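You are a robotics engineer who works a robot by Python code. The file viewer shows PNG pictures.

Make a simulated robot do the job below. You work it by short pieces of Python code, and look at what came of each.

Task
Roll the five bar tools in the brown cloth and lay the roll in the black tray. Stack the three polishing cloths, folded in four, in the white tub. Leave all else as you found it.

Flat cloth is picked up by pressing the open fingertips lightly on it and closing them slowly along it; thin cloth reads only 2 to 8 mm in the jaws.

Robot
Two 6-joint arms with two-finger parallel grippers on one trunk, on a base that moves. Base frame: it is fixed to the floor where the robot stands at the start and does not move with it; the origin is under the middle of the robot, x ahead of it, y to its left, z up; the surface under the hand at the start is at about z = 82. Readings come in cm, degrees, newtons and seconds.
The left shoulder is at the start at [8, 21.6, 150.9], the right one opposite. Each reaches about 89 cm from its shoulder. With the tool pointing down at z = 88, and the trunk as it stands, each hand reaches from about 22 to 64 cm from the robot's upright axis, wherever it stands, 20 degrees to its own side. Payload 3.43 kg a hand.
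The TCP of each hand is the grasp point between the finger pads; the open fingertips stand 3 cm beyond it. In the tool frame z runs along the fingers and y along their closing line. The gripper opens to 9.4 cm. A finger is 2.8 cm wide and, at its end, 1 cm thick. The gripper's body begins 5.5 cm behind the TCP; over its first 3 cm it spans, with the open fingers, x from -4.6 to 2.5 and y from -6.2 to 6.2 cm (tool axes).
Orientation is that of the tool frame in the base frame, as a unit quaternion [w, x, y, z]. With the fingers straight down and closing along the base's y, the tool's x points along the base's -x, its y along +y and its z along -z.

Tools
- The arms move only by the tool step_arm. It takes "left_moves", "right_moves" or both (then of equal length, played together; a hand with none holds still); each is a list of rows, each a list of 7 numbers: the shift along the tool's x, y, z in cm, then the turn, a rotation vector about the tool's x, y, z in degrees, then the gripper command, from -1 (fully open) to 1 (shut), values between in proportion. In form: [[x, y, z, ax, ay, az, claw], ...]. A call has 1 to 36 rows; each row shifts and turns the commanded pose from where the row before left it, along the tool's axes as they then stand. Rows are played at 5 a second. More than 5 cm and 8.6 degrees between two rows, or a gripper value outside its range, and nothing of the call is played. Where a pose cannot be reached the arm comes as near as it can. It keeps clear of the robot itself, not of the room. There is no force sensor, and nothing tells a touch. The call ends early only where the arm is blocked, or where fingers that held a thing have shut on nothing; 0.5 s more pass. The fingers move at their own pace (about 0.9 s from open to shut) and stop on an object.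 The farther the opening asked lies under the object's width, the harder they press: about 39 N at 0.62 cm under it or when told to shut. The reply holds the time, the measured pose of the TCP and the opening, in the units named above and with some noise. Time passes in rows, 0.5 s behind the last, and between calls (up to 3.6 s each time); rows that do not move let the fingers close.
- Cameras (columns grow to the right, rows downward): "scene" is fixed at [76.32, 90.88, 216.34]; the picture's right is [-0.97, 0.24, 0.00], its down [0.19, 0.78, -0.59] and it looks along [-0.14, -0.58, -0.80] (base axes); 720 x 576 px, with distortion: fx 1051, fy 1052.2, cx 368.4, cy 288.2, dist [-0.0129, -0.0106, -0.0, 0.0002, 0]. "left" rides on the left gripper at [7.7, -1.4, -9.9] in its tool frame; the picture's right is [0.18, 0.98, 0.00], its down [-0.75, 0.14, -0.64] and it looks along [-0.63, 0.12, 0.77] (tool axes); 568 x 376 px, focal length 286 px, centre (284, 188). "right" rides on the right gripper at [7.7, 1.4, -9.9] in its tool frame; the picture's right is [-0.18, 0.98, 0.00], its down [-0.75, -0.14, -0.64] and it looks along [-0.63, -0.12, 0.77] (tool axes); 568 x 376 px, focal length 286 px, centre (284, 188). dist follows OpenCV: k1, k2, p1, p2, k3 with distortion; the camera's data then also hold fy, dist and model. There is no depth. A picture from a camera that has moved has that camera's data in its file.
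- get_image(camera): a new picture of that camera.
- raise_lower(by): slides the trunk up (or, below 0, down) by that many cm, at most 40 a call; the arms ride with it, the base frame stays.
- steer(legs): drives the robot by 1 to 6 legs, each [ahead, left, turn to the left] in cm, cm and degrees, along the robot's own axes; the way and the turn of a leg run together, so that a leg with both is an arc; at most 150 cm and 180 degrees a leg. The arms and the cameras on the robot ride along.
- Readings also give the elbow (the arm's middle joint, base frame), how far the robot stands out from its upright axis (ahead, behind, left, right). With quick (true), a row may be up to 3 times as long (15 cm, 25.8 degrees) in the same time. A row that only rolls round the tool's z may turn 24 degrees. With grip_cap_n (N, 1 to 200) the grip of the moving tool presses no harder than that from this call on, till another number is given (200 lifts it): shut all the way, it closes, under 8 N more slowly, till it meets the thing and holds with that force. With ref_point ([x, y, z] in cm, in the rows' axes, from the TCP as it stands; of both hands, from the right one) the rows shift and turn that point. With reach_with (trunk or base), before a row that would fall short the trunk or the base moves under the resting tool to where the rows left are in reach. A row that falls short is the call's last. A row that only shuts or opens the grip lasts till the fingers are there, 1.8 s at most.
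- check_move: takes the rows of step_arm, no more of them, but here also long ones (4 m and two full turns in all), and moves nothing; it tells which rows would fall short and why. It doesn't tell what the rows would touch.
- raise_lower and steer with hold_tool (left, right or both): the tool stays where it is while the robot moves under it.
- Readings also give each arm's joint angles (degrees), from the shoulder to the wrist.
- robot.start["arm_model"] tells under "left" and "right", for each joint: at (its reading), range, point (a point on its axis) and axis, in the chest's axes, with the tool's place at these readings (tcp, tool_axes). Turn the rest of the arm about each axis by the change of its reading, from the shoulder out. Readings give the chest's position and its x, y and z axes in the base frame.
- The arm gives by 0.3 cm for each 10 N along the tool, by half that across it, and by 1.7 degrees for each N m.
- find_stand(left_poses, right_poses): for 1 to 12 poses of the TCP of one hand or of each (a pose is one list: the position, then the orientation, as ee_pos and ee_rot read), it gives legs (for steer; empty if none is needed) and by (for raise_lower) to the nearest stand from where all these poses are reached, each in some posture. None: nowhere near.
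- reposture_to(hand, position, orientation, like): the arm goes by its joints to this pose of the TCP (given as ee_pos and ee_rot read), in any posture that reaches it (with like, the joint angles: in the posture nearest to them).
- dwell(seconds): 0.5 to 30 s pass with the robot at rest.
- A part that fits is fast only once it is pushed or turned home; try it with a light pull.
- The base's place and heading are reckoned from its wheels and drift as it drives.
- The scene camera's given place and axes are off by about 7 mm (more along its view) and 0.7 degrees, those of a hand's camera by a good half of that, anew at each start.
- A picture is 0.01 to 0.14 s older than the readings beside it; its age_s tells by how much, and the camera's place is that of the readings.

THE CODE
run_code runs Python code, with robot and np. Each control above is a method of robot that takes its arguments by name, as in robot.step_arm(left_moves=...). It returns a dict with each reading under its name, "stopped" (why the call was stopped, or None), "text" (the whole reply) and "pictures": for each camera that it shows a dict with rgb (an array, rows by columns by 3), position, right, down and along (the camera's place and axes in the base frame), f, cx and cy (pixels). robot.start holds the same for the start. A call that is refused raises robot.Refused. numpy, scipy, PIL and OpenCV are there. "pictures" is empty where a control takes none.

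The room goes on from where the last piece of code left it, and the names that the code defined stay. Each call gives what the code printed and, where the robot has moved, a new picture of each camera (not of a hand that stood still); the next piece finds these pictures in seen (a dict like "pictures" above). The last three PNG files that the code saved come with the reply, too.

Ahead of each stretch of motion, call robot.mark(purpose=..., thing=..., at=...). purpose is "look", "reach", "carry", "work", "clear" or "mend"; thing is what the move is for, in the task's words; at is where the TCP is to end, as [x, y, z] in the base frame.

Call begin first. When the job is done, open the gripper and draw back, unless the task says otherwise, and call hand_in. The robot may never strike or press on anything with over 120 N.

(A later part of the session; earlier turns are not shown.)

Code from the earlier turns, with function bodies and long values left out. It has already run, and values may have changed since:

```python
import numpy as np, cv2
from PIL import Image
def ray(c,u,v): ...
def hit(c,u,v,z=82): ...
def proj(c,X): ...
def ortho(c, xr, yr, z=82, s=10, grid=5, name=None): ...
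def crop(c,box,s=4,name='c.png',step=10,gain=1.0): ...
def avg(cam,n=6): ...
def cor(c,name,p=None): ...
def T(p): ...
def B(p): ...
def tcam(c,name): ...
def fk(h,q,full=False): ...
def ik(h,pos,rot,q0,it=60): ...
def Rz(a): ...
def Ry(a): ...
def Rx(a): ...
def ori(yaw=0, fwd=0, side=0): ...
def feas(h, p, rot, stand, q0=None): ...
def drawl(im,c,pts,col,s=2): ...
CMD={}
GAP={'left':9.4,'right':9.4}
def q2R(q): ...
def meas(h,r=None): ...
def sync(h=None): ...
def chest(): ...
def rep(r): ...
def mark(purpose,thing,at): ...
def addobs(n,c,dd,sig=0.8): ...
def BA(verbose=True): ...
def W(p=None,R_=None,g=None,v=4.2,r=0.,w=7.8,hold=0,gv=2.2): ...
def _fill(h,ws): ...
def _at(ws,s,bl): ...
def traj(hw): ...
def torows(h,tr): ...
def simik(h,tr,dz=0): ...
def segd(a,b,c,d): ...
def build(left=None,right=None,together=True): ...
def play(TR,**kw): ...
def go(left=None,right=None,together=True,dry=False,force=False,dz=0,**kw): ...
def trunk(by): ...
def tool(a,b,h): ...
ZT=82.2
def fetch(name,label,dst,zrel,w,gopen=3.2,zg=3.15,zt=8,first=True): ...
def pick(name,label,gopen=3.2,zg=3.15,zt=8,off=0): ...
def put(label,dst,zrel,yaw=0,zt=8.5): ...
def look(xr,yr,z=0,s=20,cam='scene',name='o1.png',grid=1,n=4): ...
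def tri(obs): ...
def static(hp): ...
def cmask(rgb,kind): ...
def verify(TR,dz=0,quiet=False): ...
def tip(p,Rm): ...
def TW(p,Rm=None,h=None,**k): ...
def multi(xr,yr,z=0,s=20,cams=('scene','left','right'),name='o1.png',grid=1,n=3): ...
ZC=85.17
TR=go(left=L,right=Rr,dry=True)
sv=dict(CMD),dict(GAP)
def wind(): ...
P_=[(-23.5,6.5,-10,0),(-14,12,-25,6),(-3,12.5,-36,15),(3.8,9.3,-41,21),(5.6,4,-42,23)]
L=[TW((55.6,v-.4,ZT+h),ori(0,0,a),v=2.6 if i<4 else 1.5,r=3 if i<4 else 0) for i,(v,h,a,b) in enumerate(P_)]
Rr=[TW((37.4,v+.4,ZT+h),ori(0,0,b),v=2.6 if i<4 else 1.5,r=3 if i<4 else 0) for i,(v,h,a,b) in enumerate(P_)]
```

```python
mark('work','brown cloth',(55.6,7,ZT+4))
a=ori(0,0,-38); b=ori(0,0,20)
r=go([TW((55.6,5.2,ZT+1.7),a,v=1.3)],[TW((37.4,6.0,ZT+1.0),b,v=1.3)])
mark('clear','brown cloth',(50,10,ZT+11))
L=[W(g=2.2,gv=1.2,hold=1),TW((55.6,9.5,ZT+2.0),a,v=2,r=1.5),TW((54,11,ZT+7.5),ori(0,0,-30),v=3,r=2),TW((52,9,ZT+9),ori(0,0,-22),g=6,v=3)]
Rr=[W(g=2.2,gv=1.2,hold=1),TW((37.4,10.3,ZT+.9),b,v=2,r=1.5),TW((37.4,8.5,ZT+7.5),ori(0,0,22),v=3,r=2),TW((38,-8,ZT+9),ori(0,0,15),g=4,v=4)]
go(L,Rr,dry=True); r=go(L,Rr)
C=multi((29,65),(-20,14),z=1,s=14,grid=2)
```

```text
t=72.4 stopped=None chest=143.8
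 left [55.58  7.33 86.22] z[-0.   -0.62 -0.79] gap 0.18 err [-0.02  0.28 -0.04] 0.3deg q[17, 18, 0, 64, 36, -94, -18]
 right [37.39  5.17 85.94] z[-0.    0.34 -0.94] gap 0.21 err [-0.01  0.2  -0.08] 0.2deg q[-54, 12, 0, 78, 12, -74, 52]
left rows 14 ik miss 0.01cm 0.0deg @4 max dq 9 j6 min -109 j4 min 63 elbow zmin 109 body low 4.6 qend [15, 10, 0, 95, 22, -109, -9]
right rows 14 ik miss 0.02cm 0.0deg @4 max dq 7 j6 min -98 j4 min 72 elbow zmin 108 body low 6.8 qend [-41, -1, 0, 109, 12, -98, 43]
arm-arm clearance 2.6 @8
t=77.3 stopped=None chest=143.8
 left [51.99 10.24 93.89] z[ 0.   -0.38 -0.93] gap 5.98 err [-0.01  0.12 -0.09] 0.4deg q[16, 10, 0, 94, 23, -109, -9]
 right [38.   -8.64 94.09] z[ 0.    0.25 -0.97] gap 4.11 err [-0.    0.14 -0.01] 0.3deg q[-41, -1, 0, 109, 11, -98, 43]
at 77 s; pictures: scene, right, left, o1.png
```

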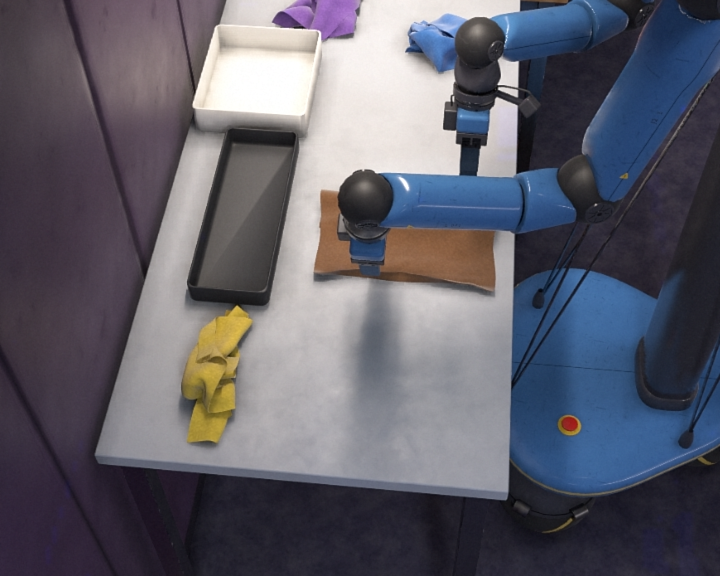

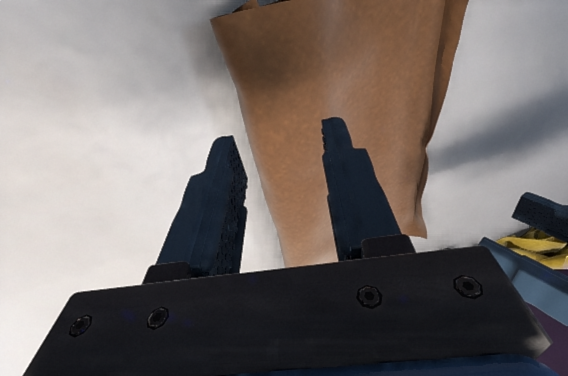

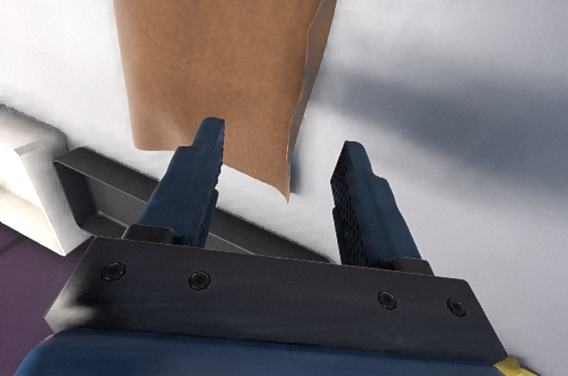

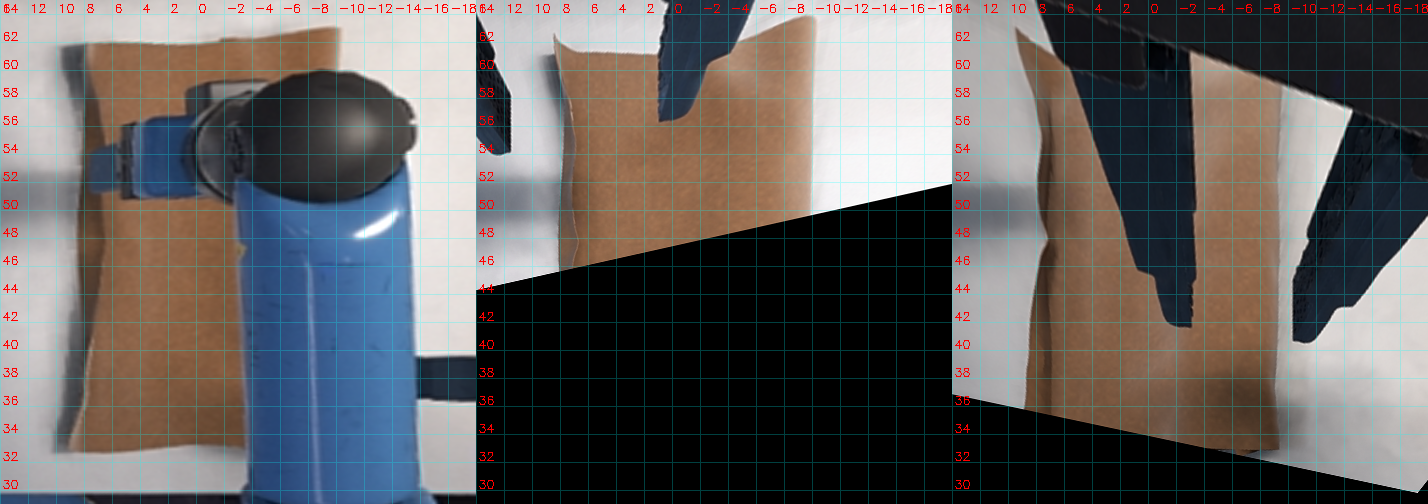

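```python
mark('reach','roll of bar tools',(47.4,-5.8,ZC+.4))
L=[W((49,1,ZT+10.5),ori(-3,0,-8),g=9.0,r=3),W((47.4,-5.8,ZT+8.5),ori(-3),g=9.4,r=2),W((47.4,-5.8,ZT+6),r=.5,v=2.5),W((47.4,-5.8,ZC+.45),v=1.0)]
Rr=[W((40,-22,ZT+13),ori(0,0,5),r=3),W((42,-34,ZT+14),ori(0,0,-3),g=4,r=0),W(),W()]
go(L,Rr,dry=True); r=go(L,Rr)
```

```text
left rows 11 ik miss 0.02cm 0.0deg @9 max dq 6 j6 min -108 j4 min 91 elbow zmin 108 body low 8.9 qend [-19, 3, 0, 91, 0, -94, 17]
right rows 11 ik miss 0.00cm 0.0deg @2 max dq 7 j6 min -114 j4 min 111 elbow zmin 107 body low 16.0 qend [-7, -6, 0, 120, -3, -114, 5]
arm-arm clearance 13.1 @3
t=79.8 stopped=None chest=143.8
 left [47.43 -5.71 85.58] z[-0. -0. -1.] gap 9.41 err [ 0.03  0.09 -0.04] 0.2deg q[-19, 3, 0, 90, 0, -94, 16]
 right [ 42.04 -33.89  96.23] z[-0.   -0.05 -1.  ] gap 4.11 err [0.04 0.11 0.03] 0.1deg q[-7, -6, 0, 120, -4, -114, 5]
at 80 s; pictures: scene, right, left
```

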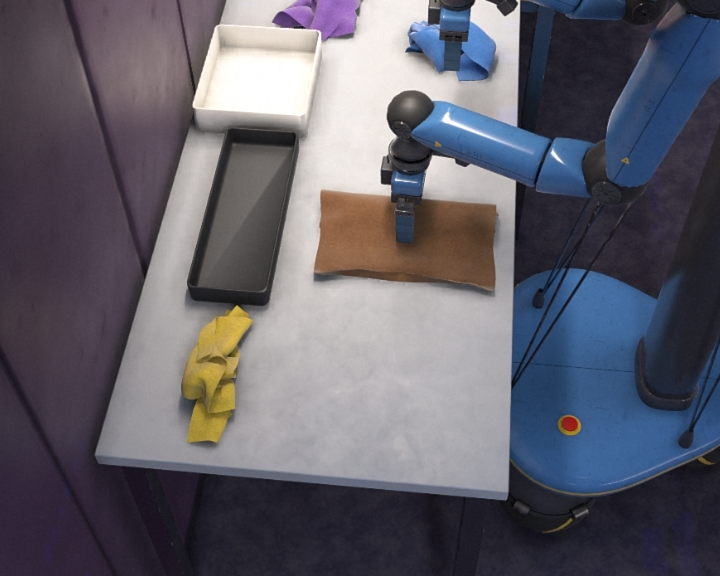

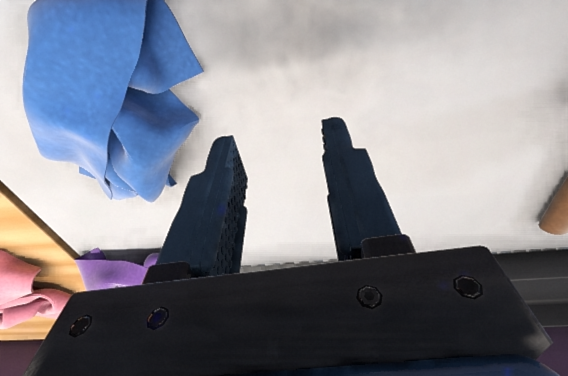

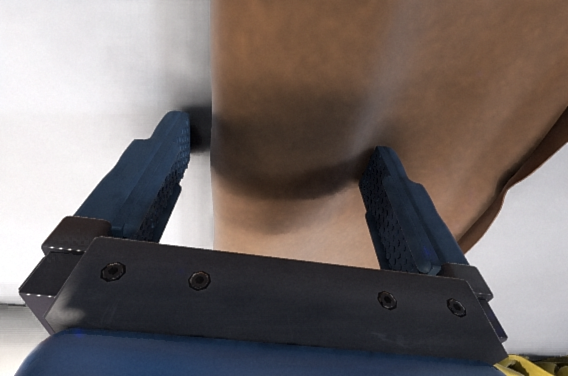

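```python
RB1=tcam(avg('right',6),'right')
crop(RB1,(0,225,170,345),7,'a.png'); crop(RB1,(0,0,230,220),4,'b.png')
r=go(left=[W(g=5,gv=1.2),W(g=0,gv=9,hold=3)],grip_cap_n=20)
```

```text
t=89.6 stopped=None chest=143.8
 left [47.45 -5.72 85.6 ] z[ 0. -0. -1.] gap 3.67 err [ 0.05  0.08 -0.02] 0.3deg q[-19, 3, 0, 91, 0, -94, 17]
 right [ 42.05 -33.89  96.24] z[-0.   -0.05 -1.  ] gap 4.11 err [0.05 0.11 0.04] 0.1deg q[-7, -6, 0, 120, -3, -114, 5]
at 90 s; pictures: scene, left, a.png, b.png
```

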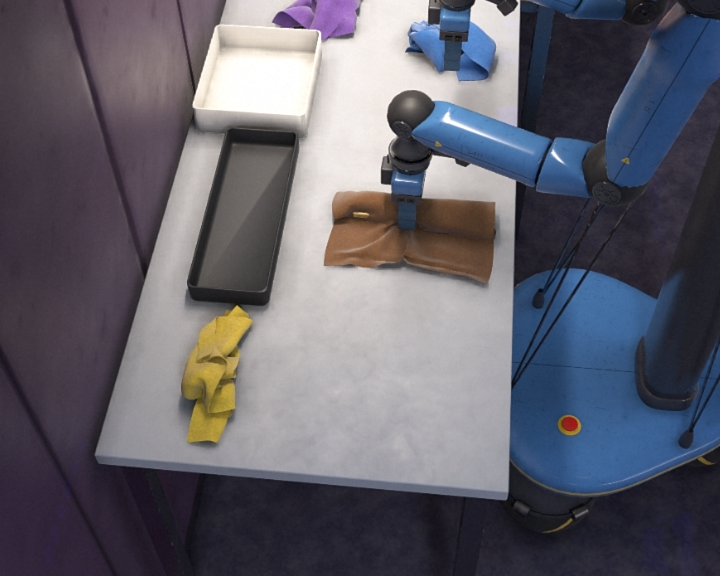

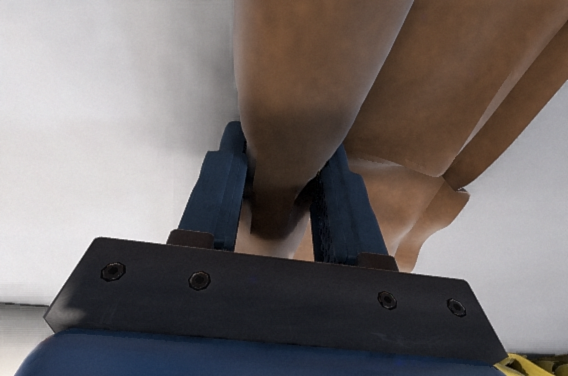

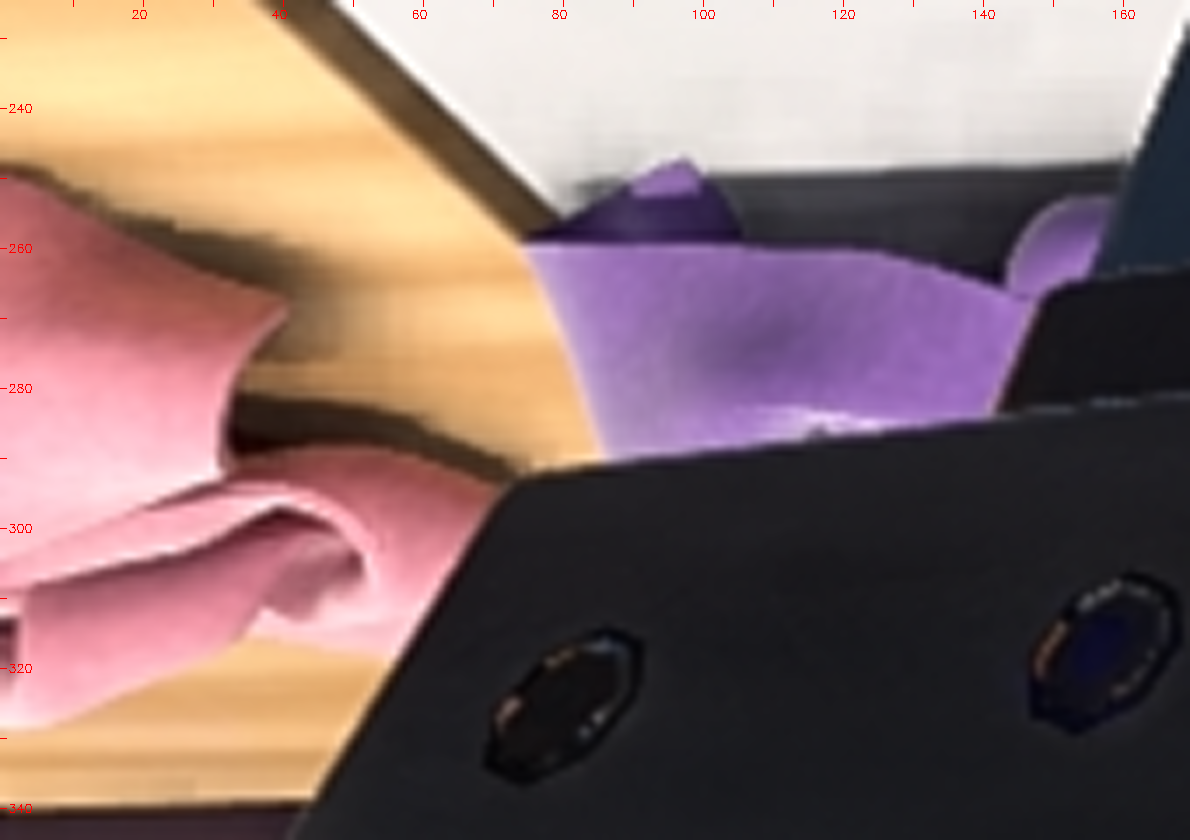

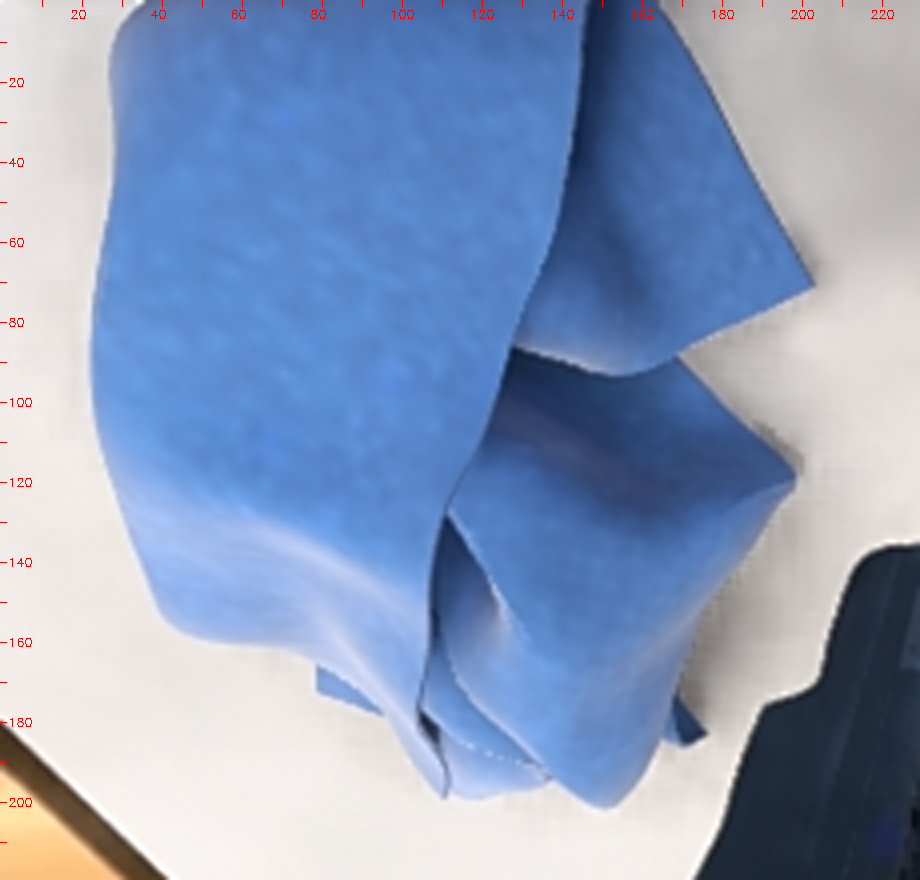

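```python
Sc=tcam(avg('scene',6),'scene'); Lc=tcam(avg('left'),'left')
crop(Sc,(315,175,505,290),7,'a.png',gain=1.2); crop(Lc,(200,0,568,280),3,'b.png',gain=1.4); ortho(Sc,(29,65),(-14,12),z=ZT+2,s=24,grid=1,name='o1.png')
```

```text
at 97 s; pictures: a.png, b.png, o1.png
```

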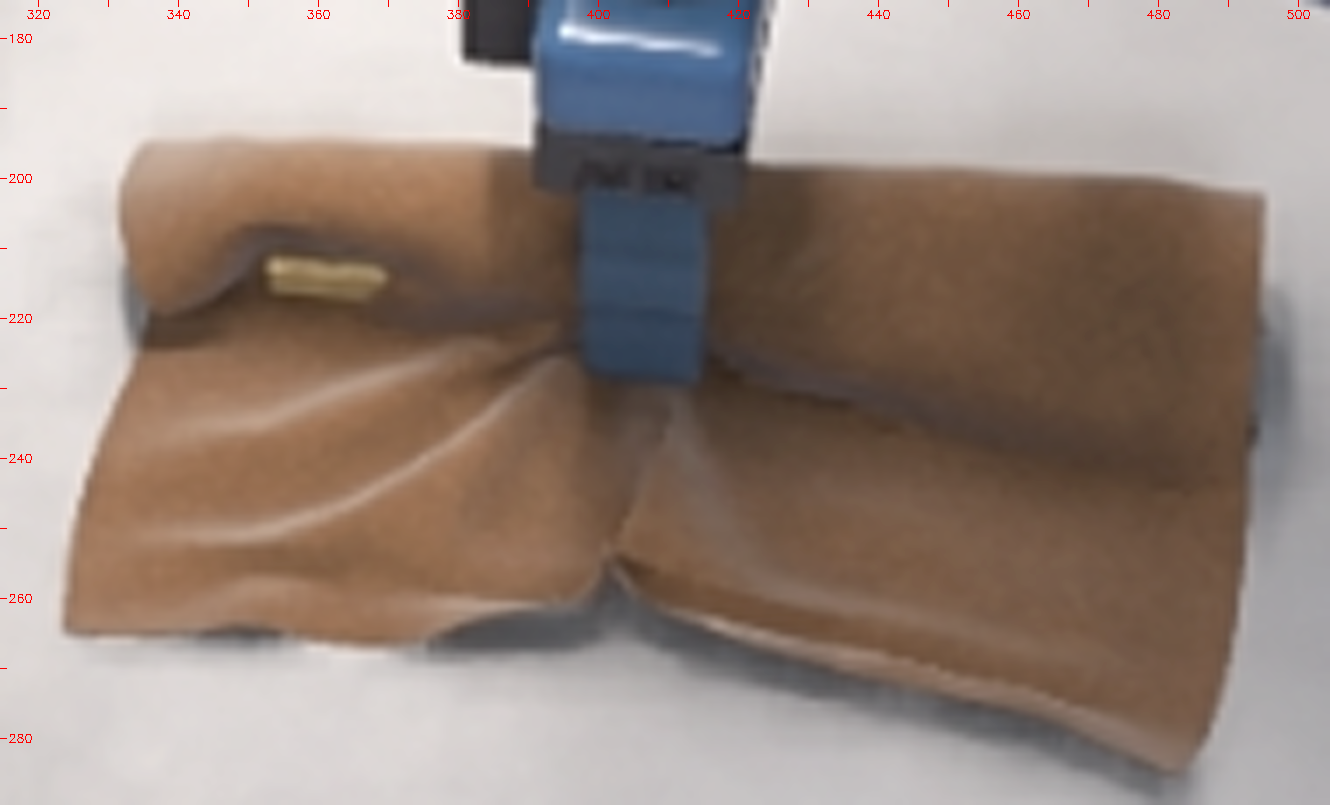

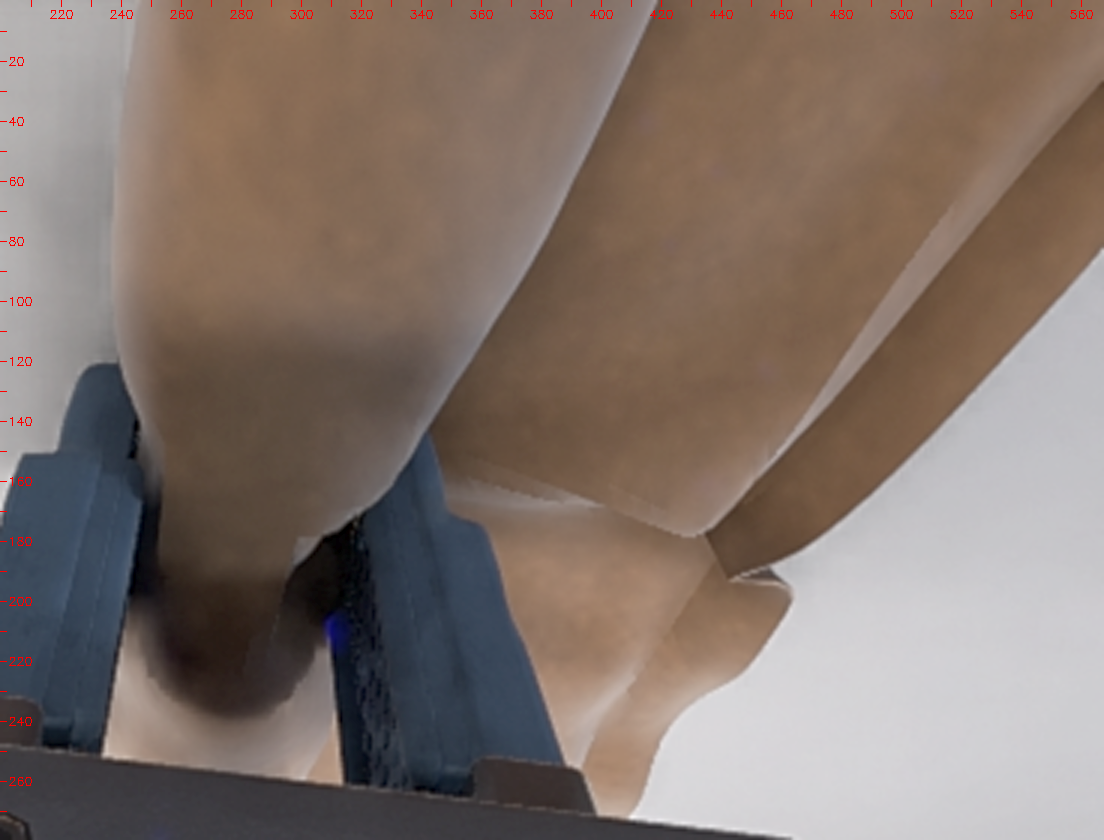

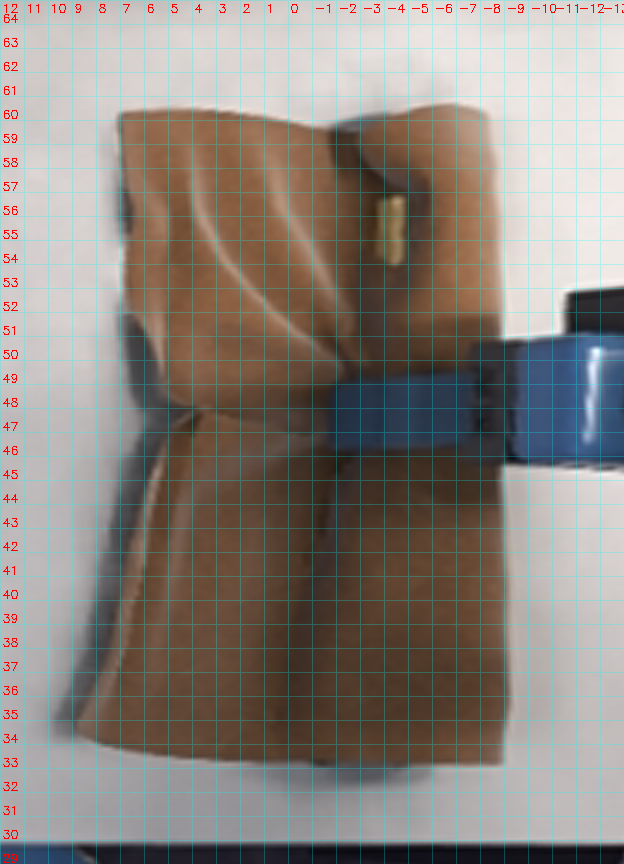

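```python
Sc2=tcam(avg('scene',8),'scene')
a=crop(Sc,(325,185,415,245),8,'a.png',gain=1.3); b=crop(Sc2,(325,185,415,245),8,'a.png',gain=1.3)
Image.fromarray(np.concatenate([a,b],1)).save('a.png')
Rc=tcam(avg('right',6),'right'); crop(Rc,(488,150,568,250),8,'b.png',gain=1.3)
```

```text
at 105 s; pictures: a.png, b.png
```

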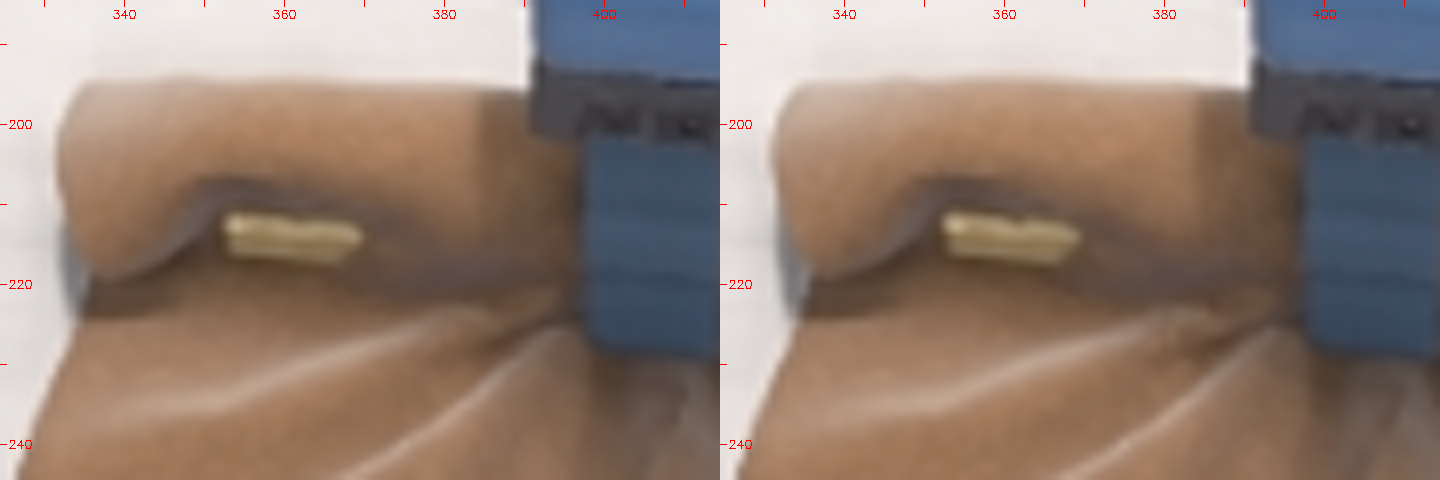

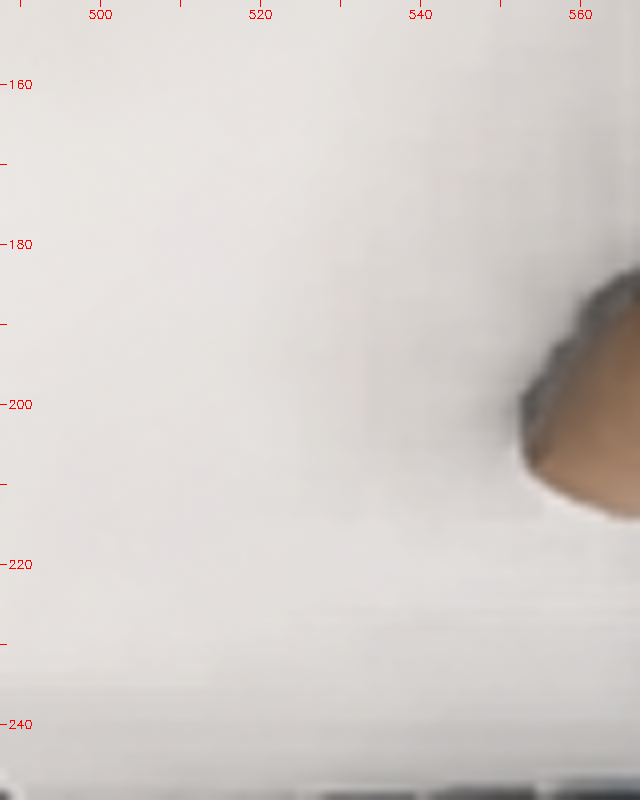

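```python
mark('mend','roll of bar tools',(47.4,-5.8,ZC+.45))
GAP['left']=3.7
r=go(left=[W(g=6.2,gv=.9,hold=2)])
Sc=tcam(avg('scene',6),'scene'); crop(Sc,(315,175,505,290),7,'a.png',gain=1.2)
```

```text
t=107.0 stopped=None chest=143.8
 left [47.42 -5.71 85.56] z[ 0.   -0.01 -1.  ] gap 6.16 err [ 0.02  0.09 -0.06] 0.4deg q[-19, 3, 0, 91, 0, -93, 17]
 right [ 42.04 -33.88  96.24] z[-0.   -0.05 -1.  ] gap 4.11 err [0.04 0.12 0.04] 0.1deg q[-7, -6, 0, 120, -3, -114, 5]
at 107 s; pictures: scene, left, a.png
```

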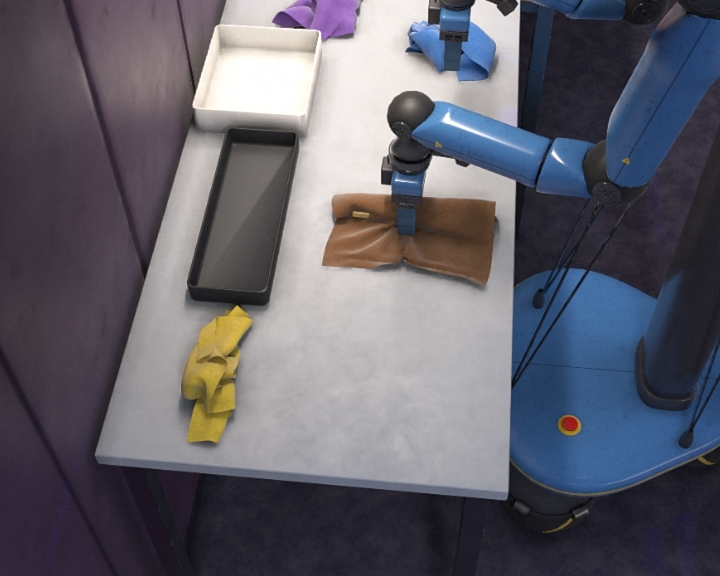

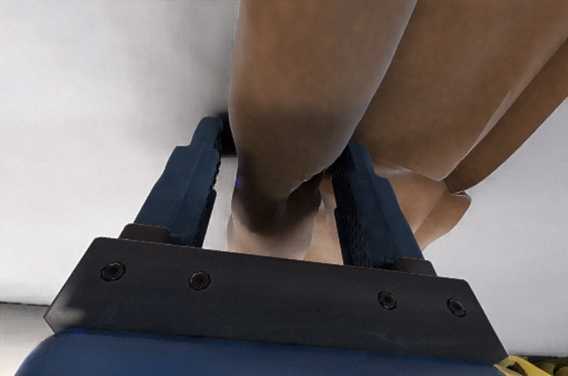

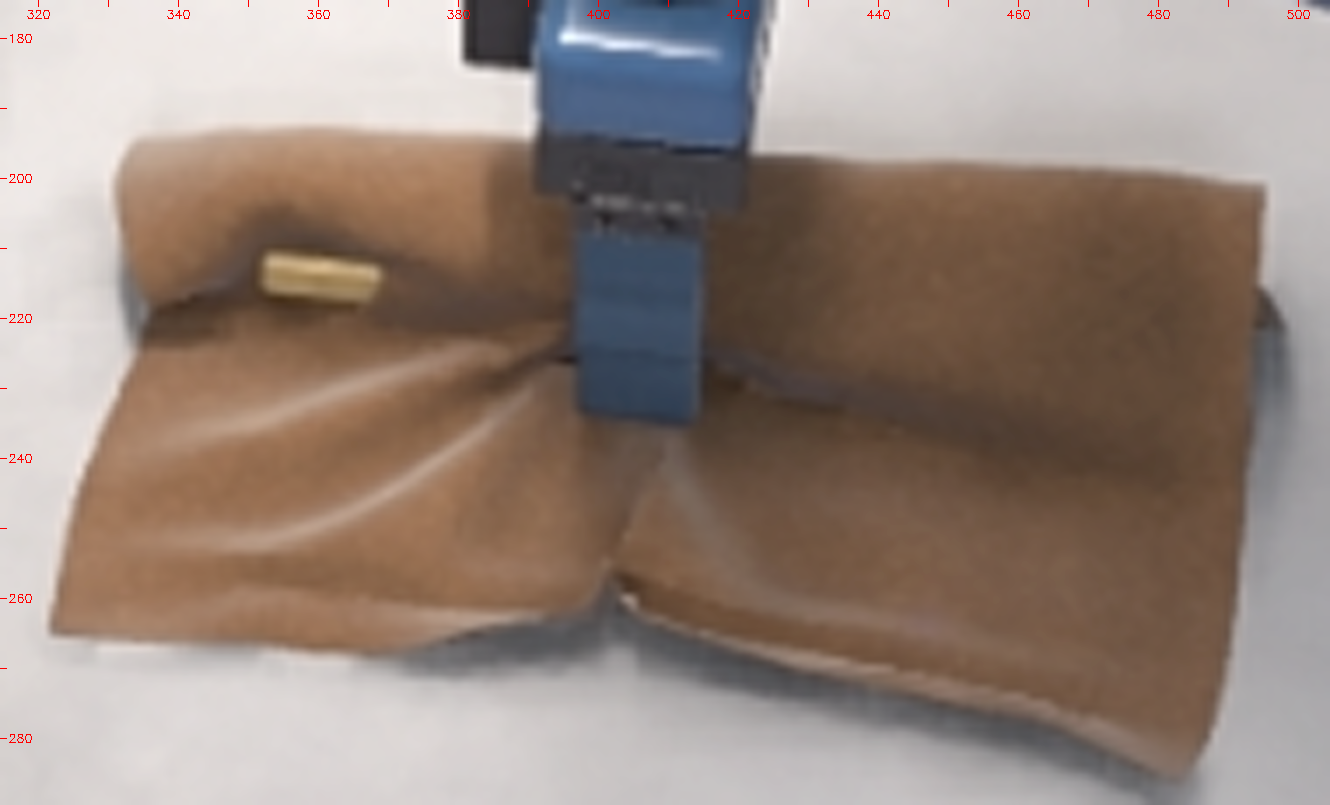

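```python
mark('mend','brown cloth',(55,4,ZT+8))
r=go(left=[W((47.4,-5.8,ZT+8.5),g=6.6,v=2.5,r=2),W((54.5,4.5,ZT+8.5),ori(0,0,-12),g=3.5,v=3.5)],grip_cap_n=200)
Lc=tcam(avg('left',6),'left'); Sc=tcam(avg('scene',6),'scene')
crop(Lc,(40,40,320,260),4,'a.png',gain=1.2)
```

```text
t=109.1 stopped=None chest=143.8
 left [54.52  4.64 90.65] z[ 0.   -0.21 -0.98] gap 3.46 err [ 0.02  0.14 -0.05] 0.3deg q[3, 11, 0, 89, 12, -100, 0]
 right [ 42.03 -33.89  96.24] z[-0.   -0.05 -1.  ] gap 4.11 err [0.03 0.11 0.04] 0.1deg q[-7, -6, 0, 120, -3, -114, 5]
at 109 s; pictures: scene, left, a.png
```

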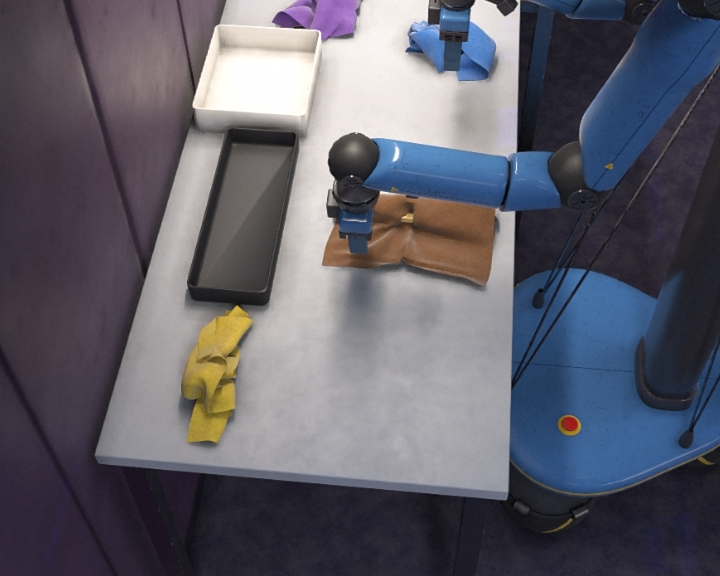

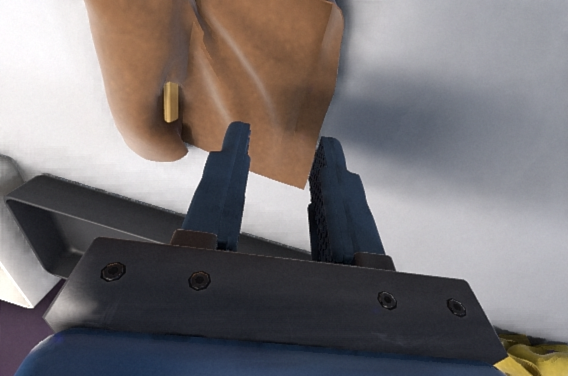

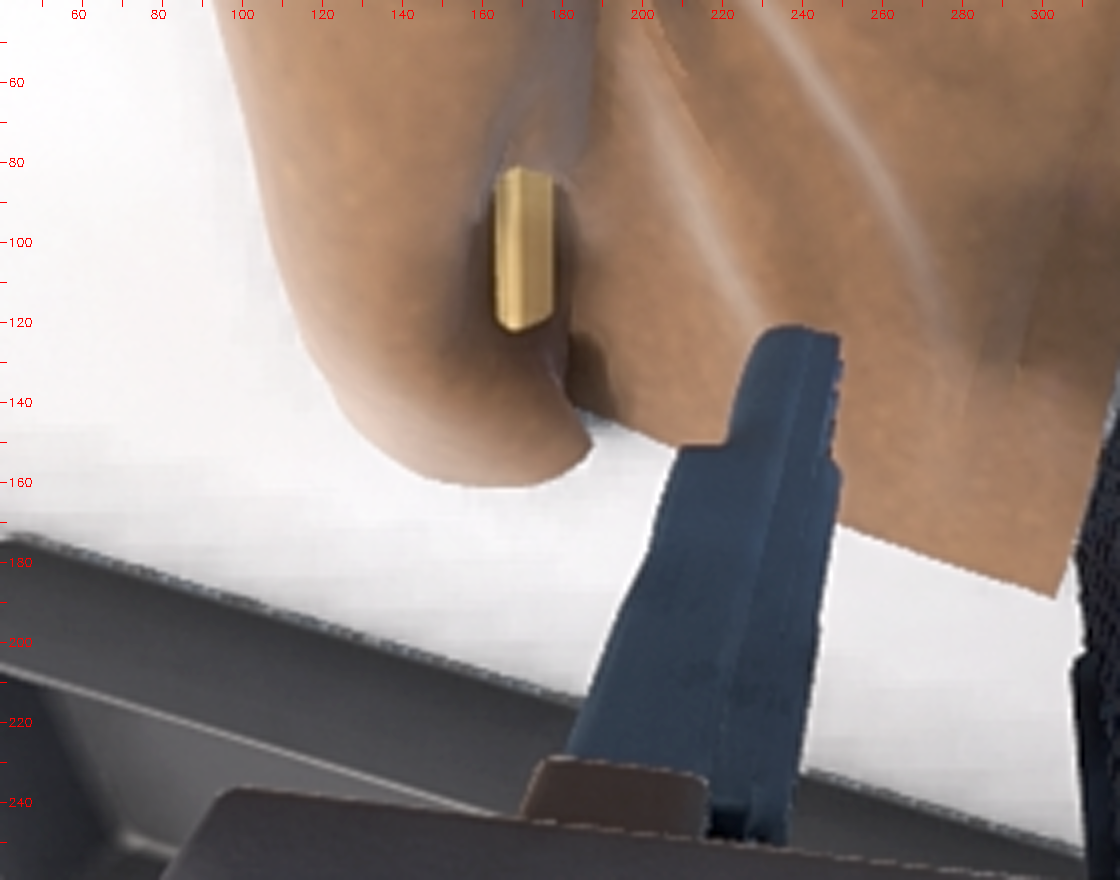

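```python
crop(Sc,(360,185,460,270),12,'a.png',gain=1.3); crop(Lc,(120,0,300,100),6,'b.png',gain=1.2)
print(tri([(Sc2,(352.5,212.5)),(Lc,(167,121))]))
```

```text
(array([56.91, -4.59, 84.24]), [[-0.1, -0.4], [0.9, -0.4]])
at 109 s; pictures: a.png, b.png
```

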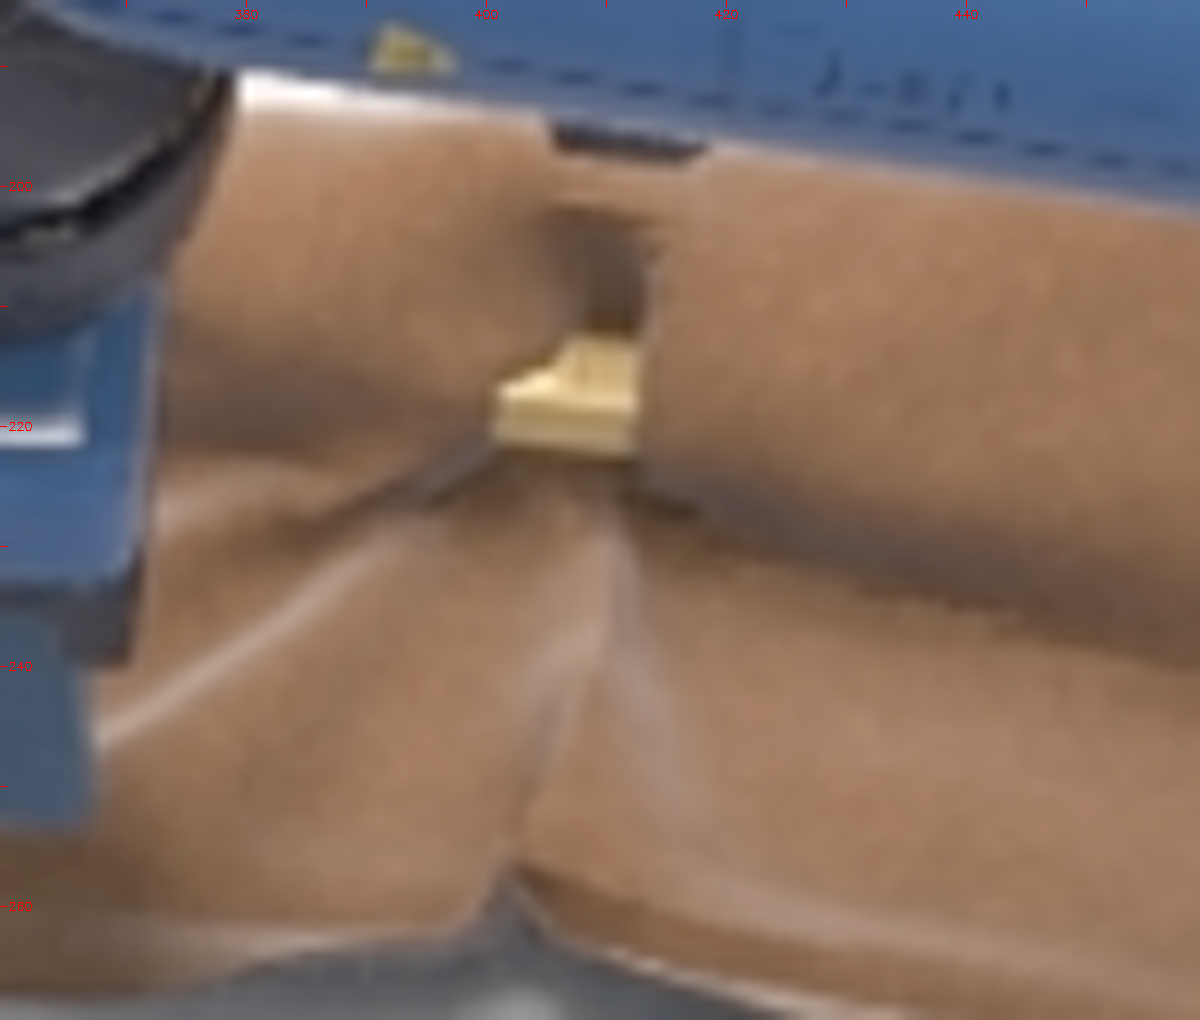

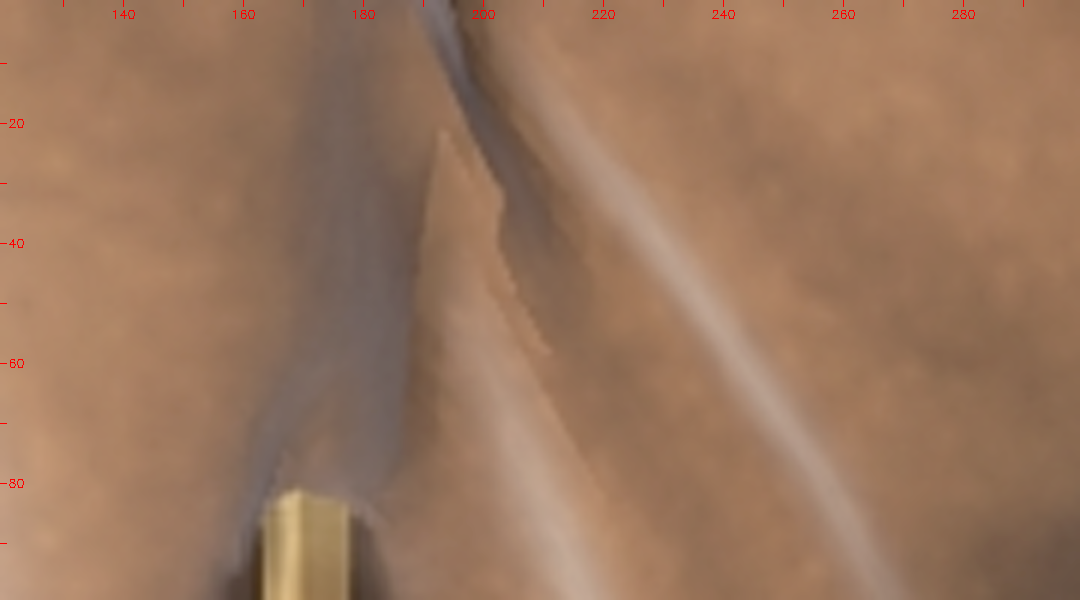

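```python
a=ortho(Lc,(42,65),(-12,12),z=ZT+.3,s=30,grid=1); b=ortho(Sc,(42,65),(-12,12),z=ZT+.3,s=30,grid=1)
Image.fromarray(np.concatenate([a,b],1)).save('o1.png')
print(tri([(Sc,(322,264.5)),(Lc,(303.5,188.5))]))
```

```text
(array([60.76,  5.75, 82.58]), [[0.3, 0.3], [-0.6, 0.6]])
at 109 s; pictures: o1.png
```

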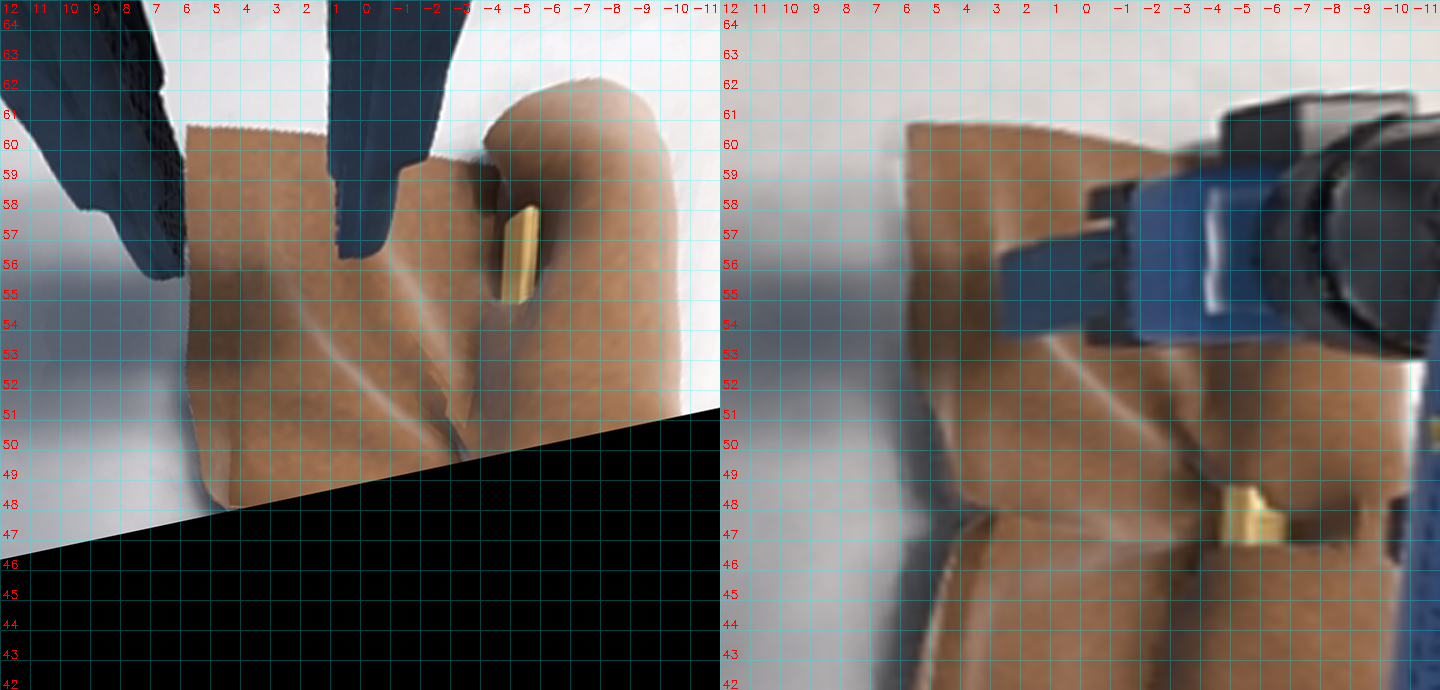

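```python
mark('mend','brown cloth',(52.5,3.9,ZC))
r=go(left=[W((52.5,3.9,ZC+1.5),ori(0),g=2.6,r=.5,v=2.5),W((52.5,3.9,ZC-.17),v=.7),W((52.5,2.8,ZC-.17),g=0,gv=.66,hold=2)])
if r['left_finger_gap']>.1:
    r=go(left=[W((52.6,3.6,ZC+1.0),v=1.2,r=.6),W((53.3,8,ZC+1.4),ori(0,0,-8),v=1.5)])
Lc=tcam(avg('left',4),'left'); Sc=tcam(avg('scene',4),'scene')
crop(Sc,(315,175,505,310),6,'a.png',gain=1.2)
```

```text
t=111.7 stopped=None chest=143.8
 left [52.58  2.91 85.22] z[-0.  0. -1.] gap 0.18 err [0.08 0.11 0.22] 0.3deg q[-5, 8, 0, 83, 0, -92, 6]
 right [ 42.   -33.88  96.25] z[-0.   -0.05 -1.  ] gap 4.11 err [-0.    0.12  0.05] 0.1deg q[-7, -6, 0, 120, -3, -114, 5]
t=113.5 stopped=None chest=143.8
 left [53.27  8.06 86.54] z[ 0.   -0.14 -0.99] gap 0.18 err [-0.03  0.06 -0.03] 0.4deg q[6, 9, 0, 84, 8, -94, -5]
 right [ 42.04 -33.88  96.24] z[-0.   -0.05 -1.  ] gap 4.11 err [0.04 0.12 0.04] 0.1deg q[-7, -6, 0, 120, -3, -114, 5]
at 114 s; pictures: scene, left, a.png
```

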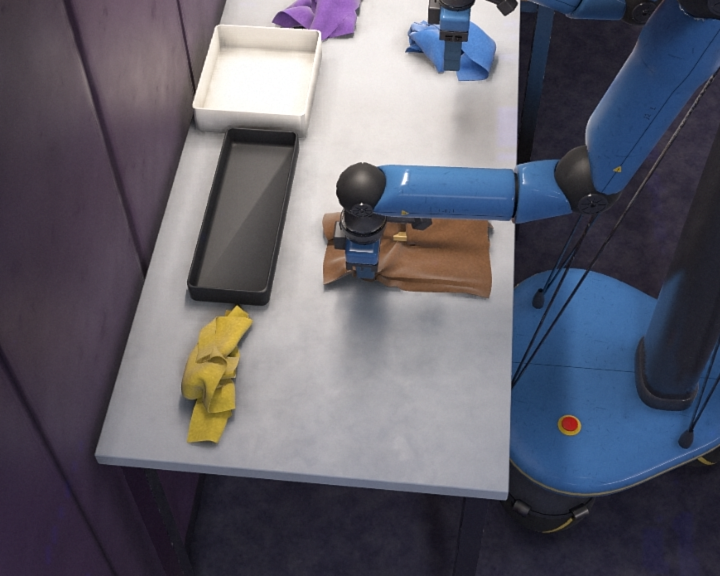

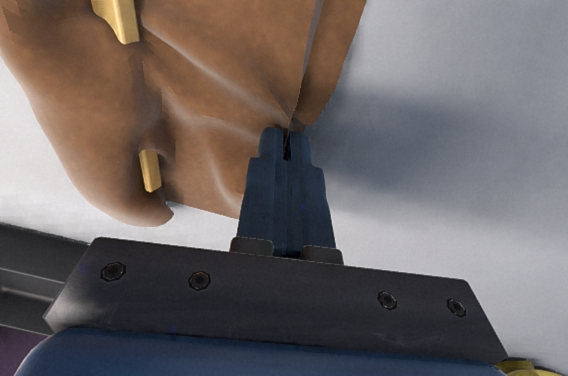

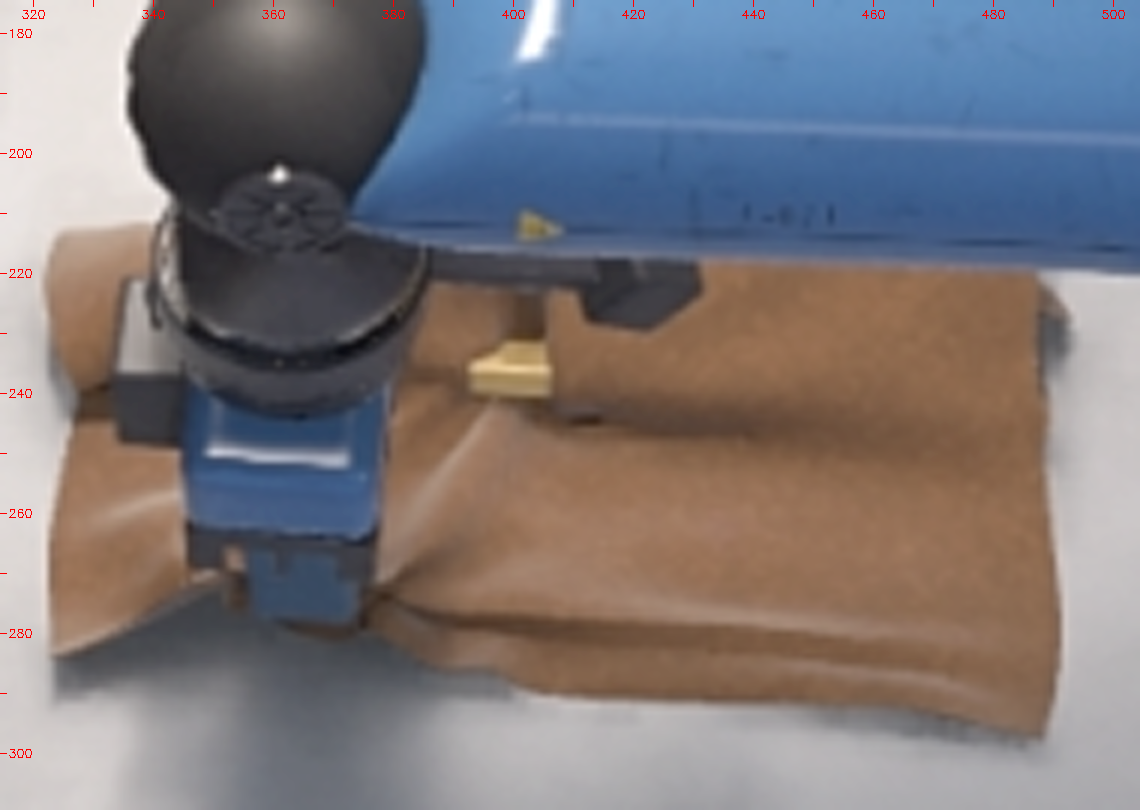

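```python
crop(Lc,(0,0,260,240),5,'a.png',gain=1.15)
print(tri([(Sc,(392.5,236)),(Lc,(128,42))]))
```

```text
(array([49.7 , -0.15, 83.82]), [[0.4, 0.8], [-3.1, 1.8]])
at 114 s; pictures: a.png
```

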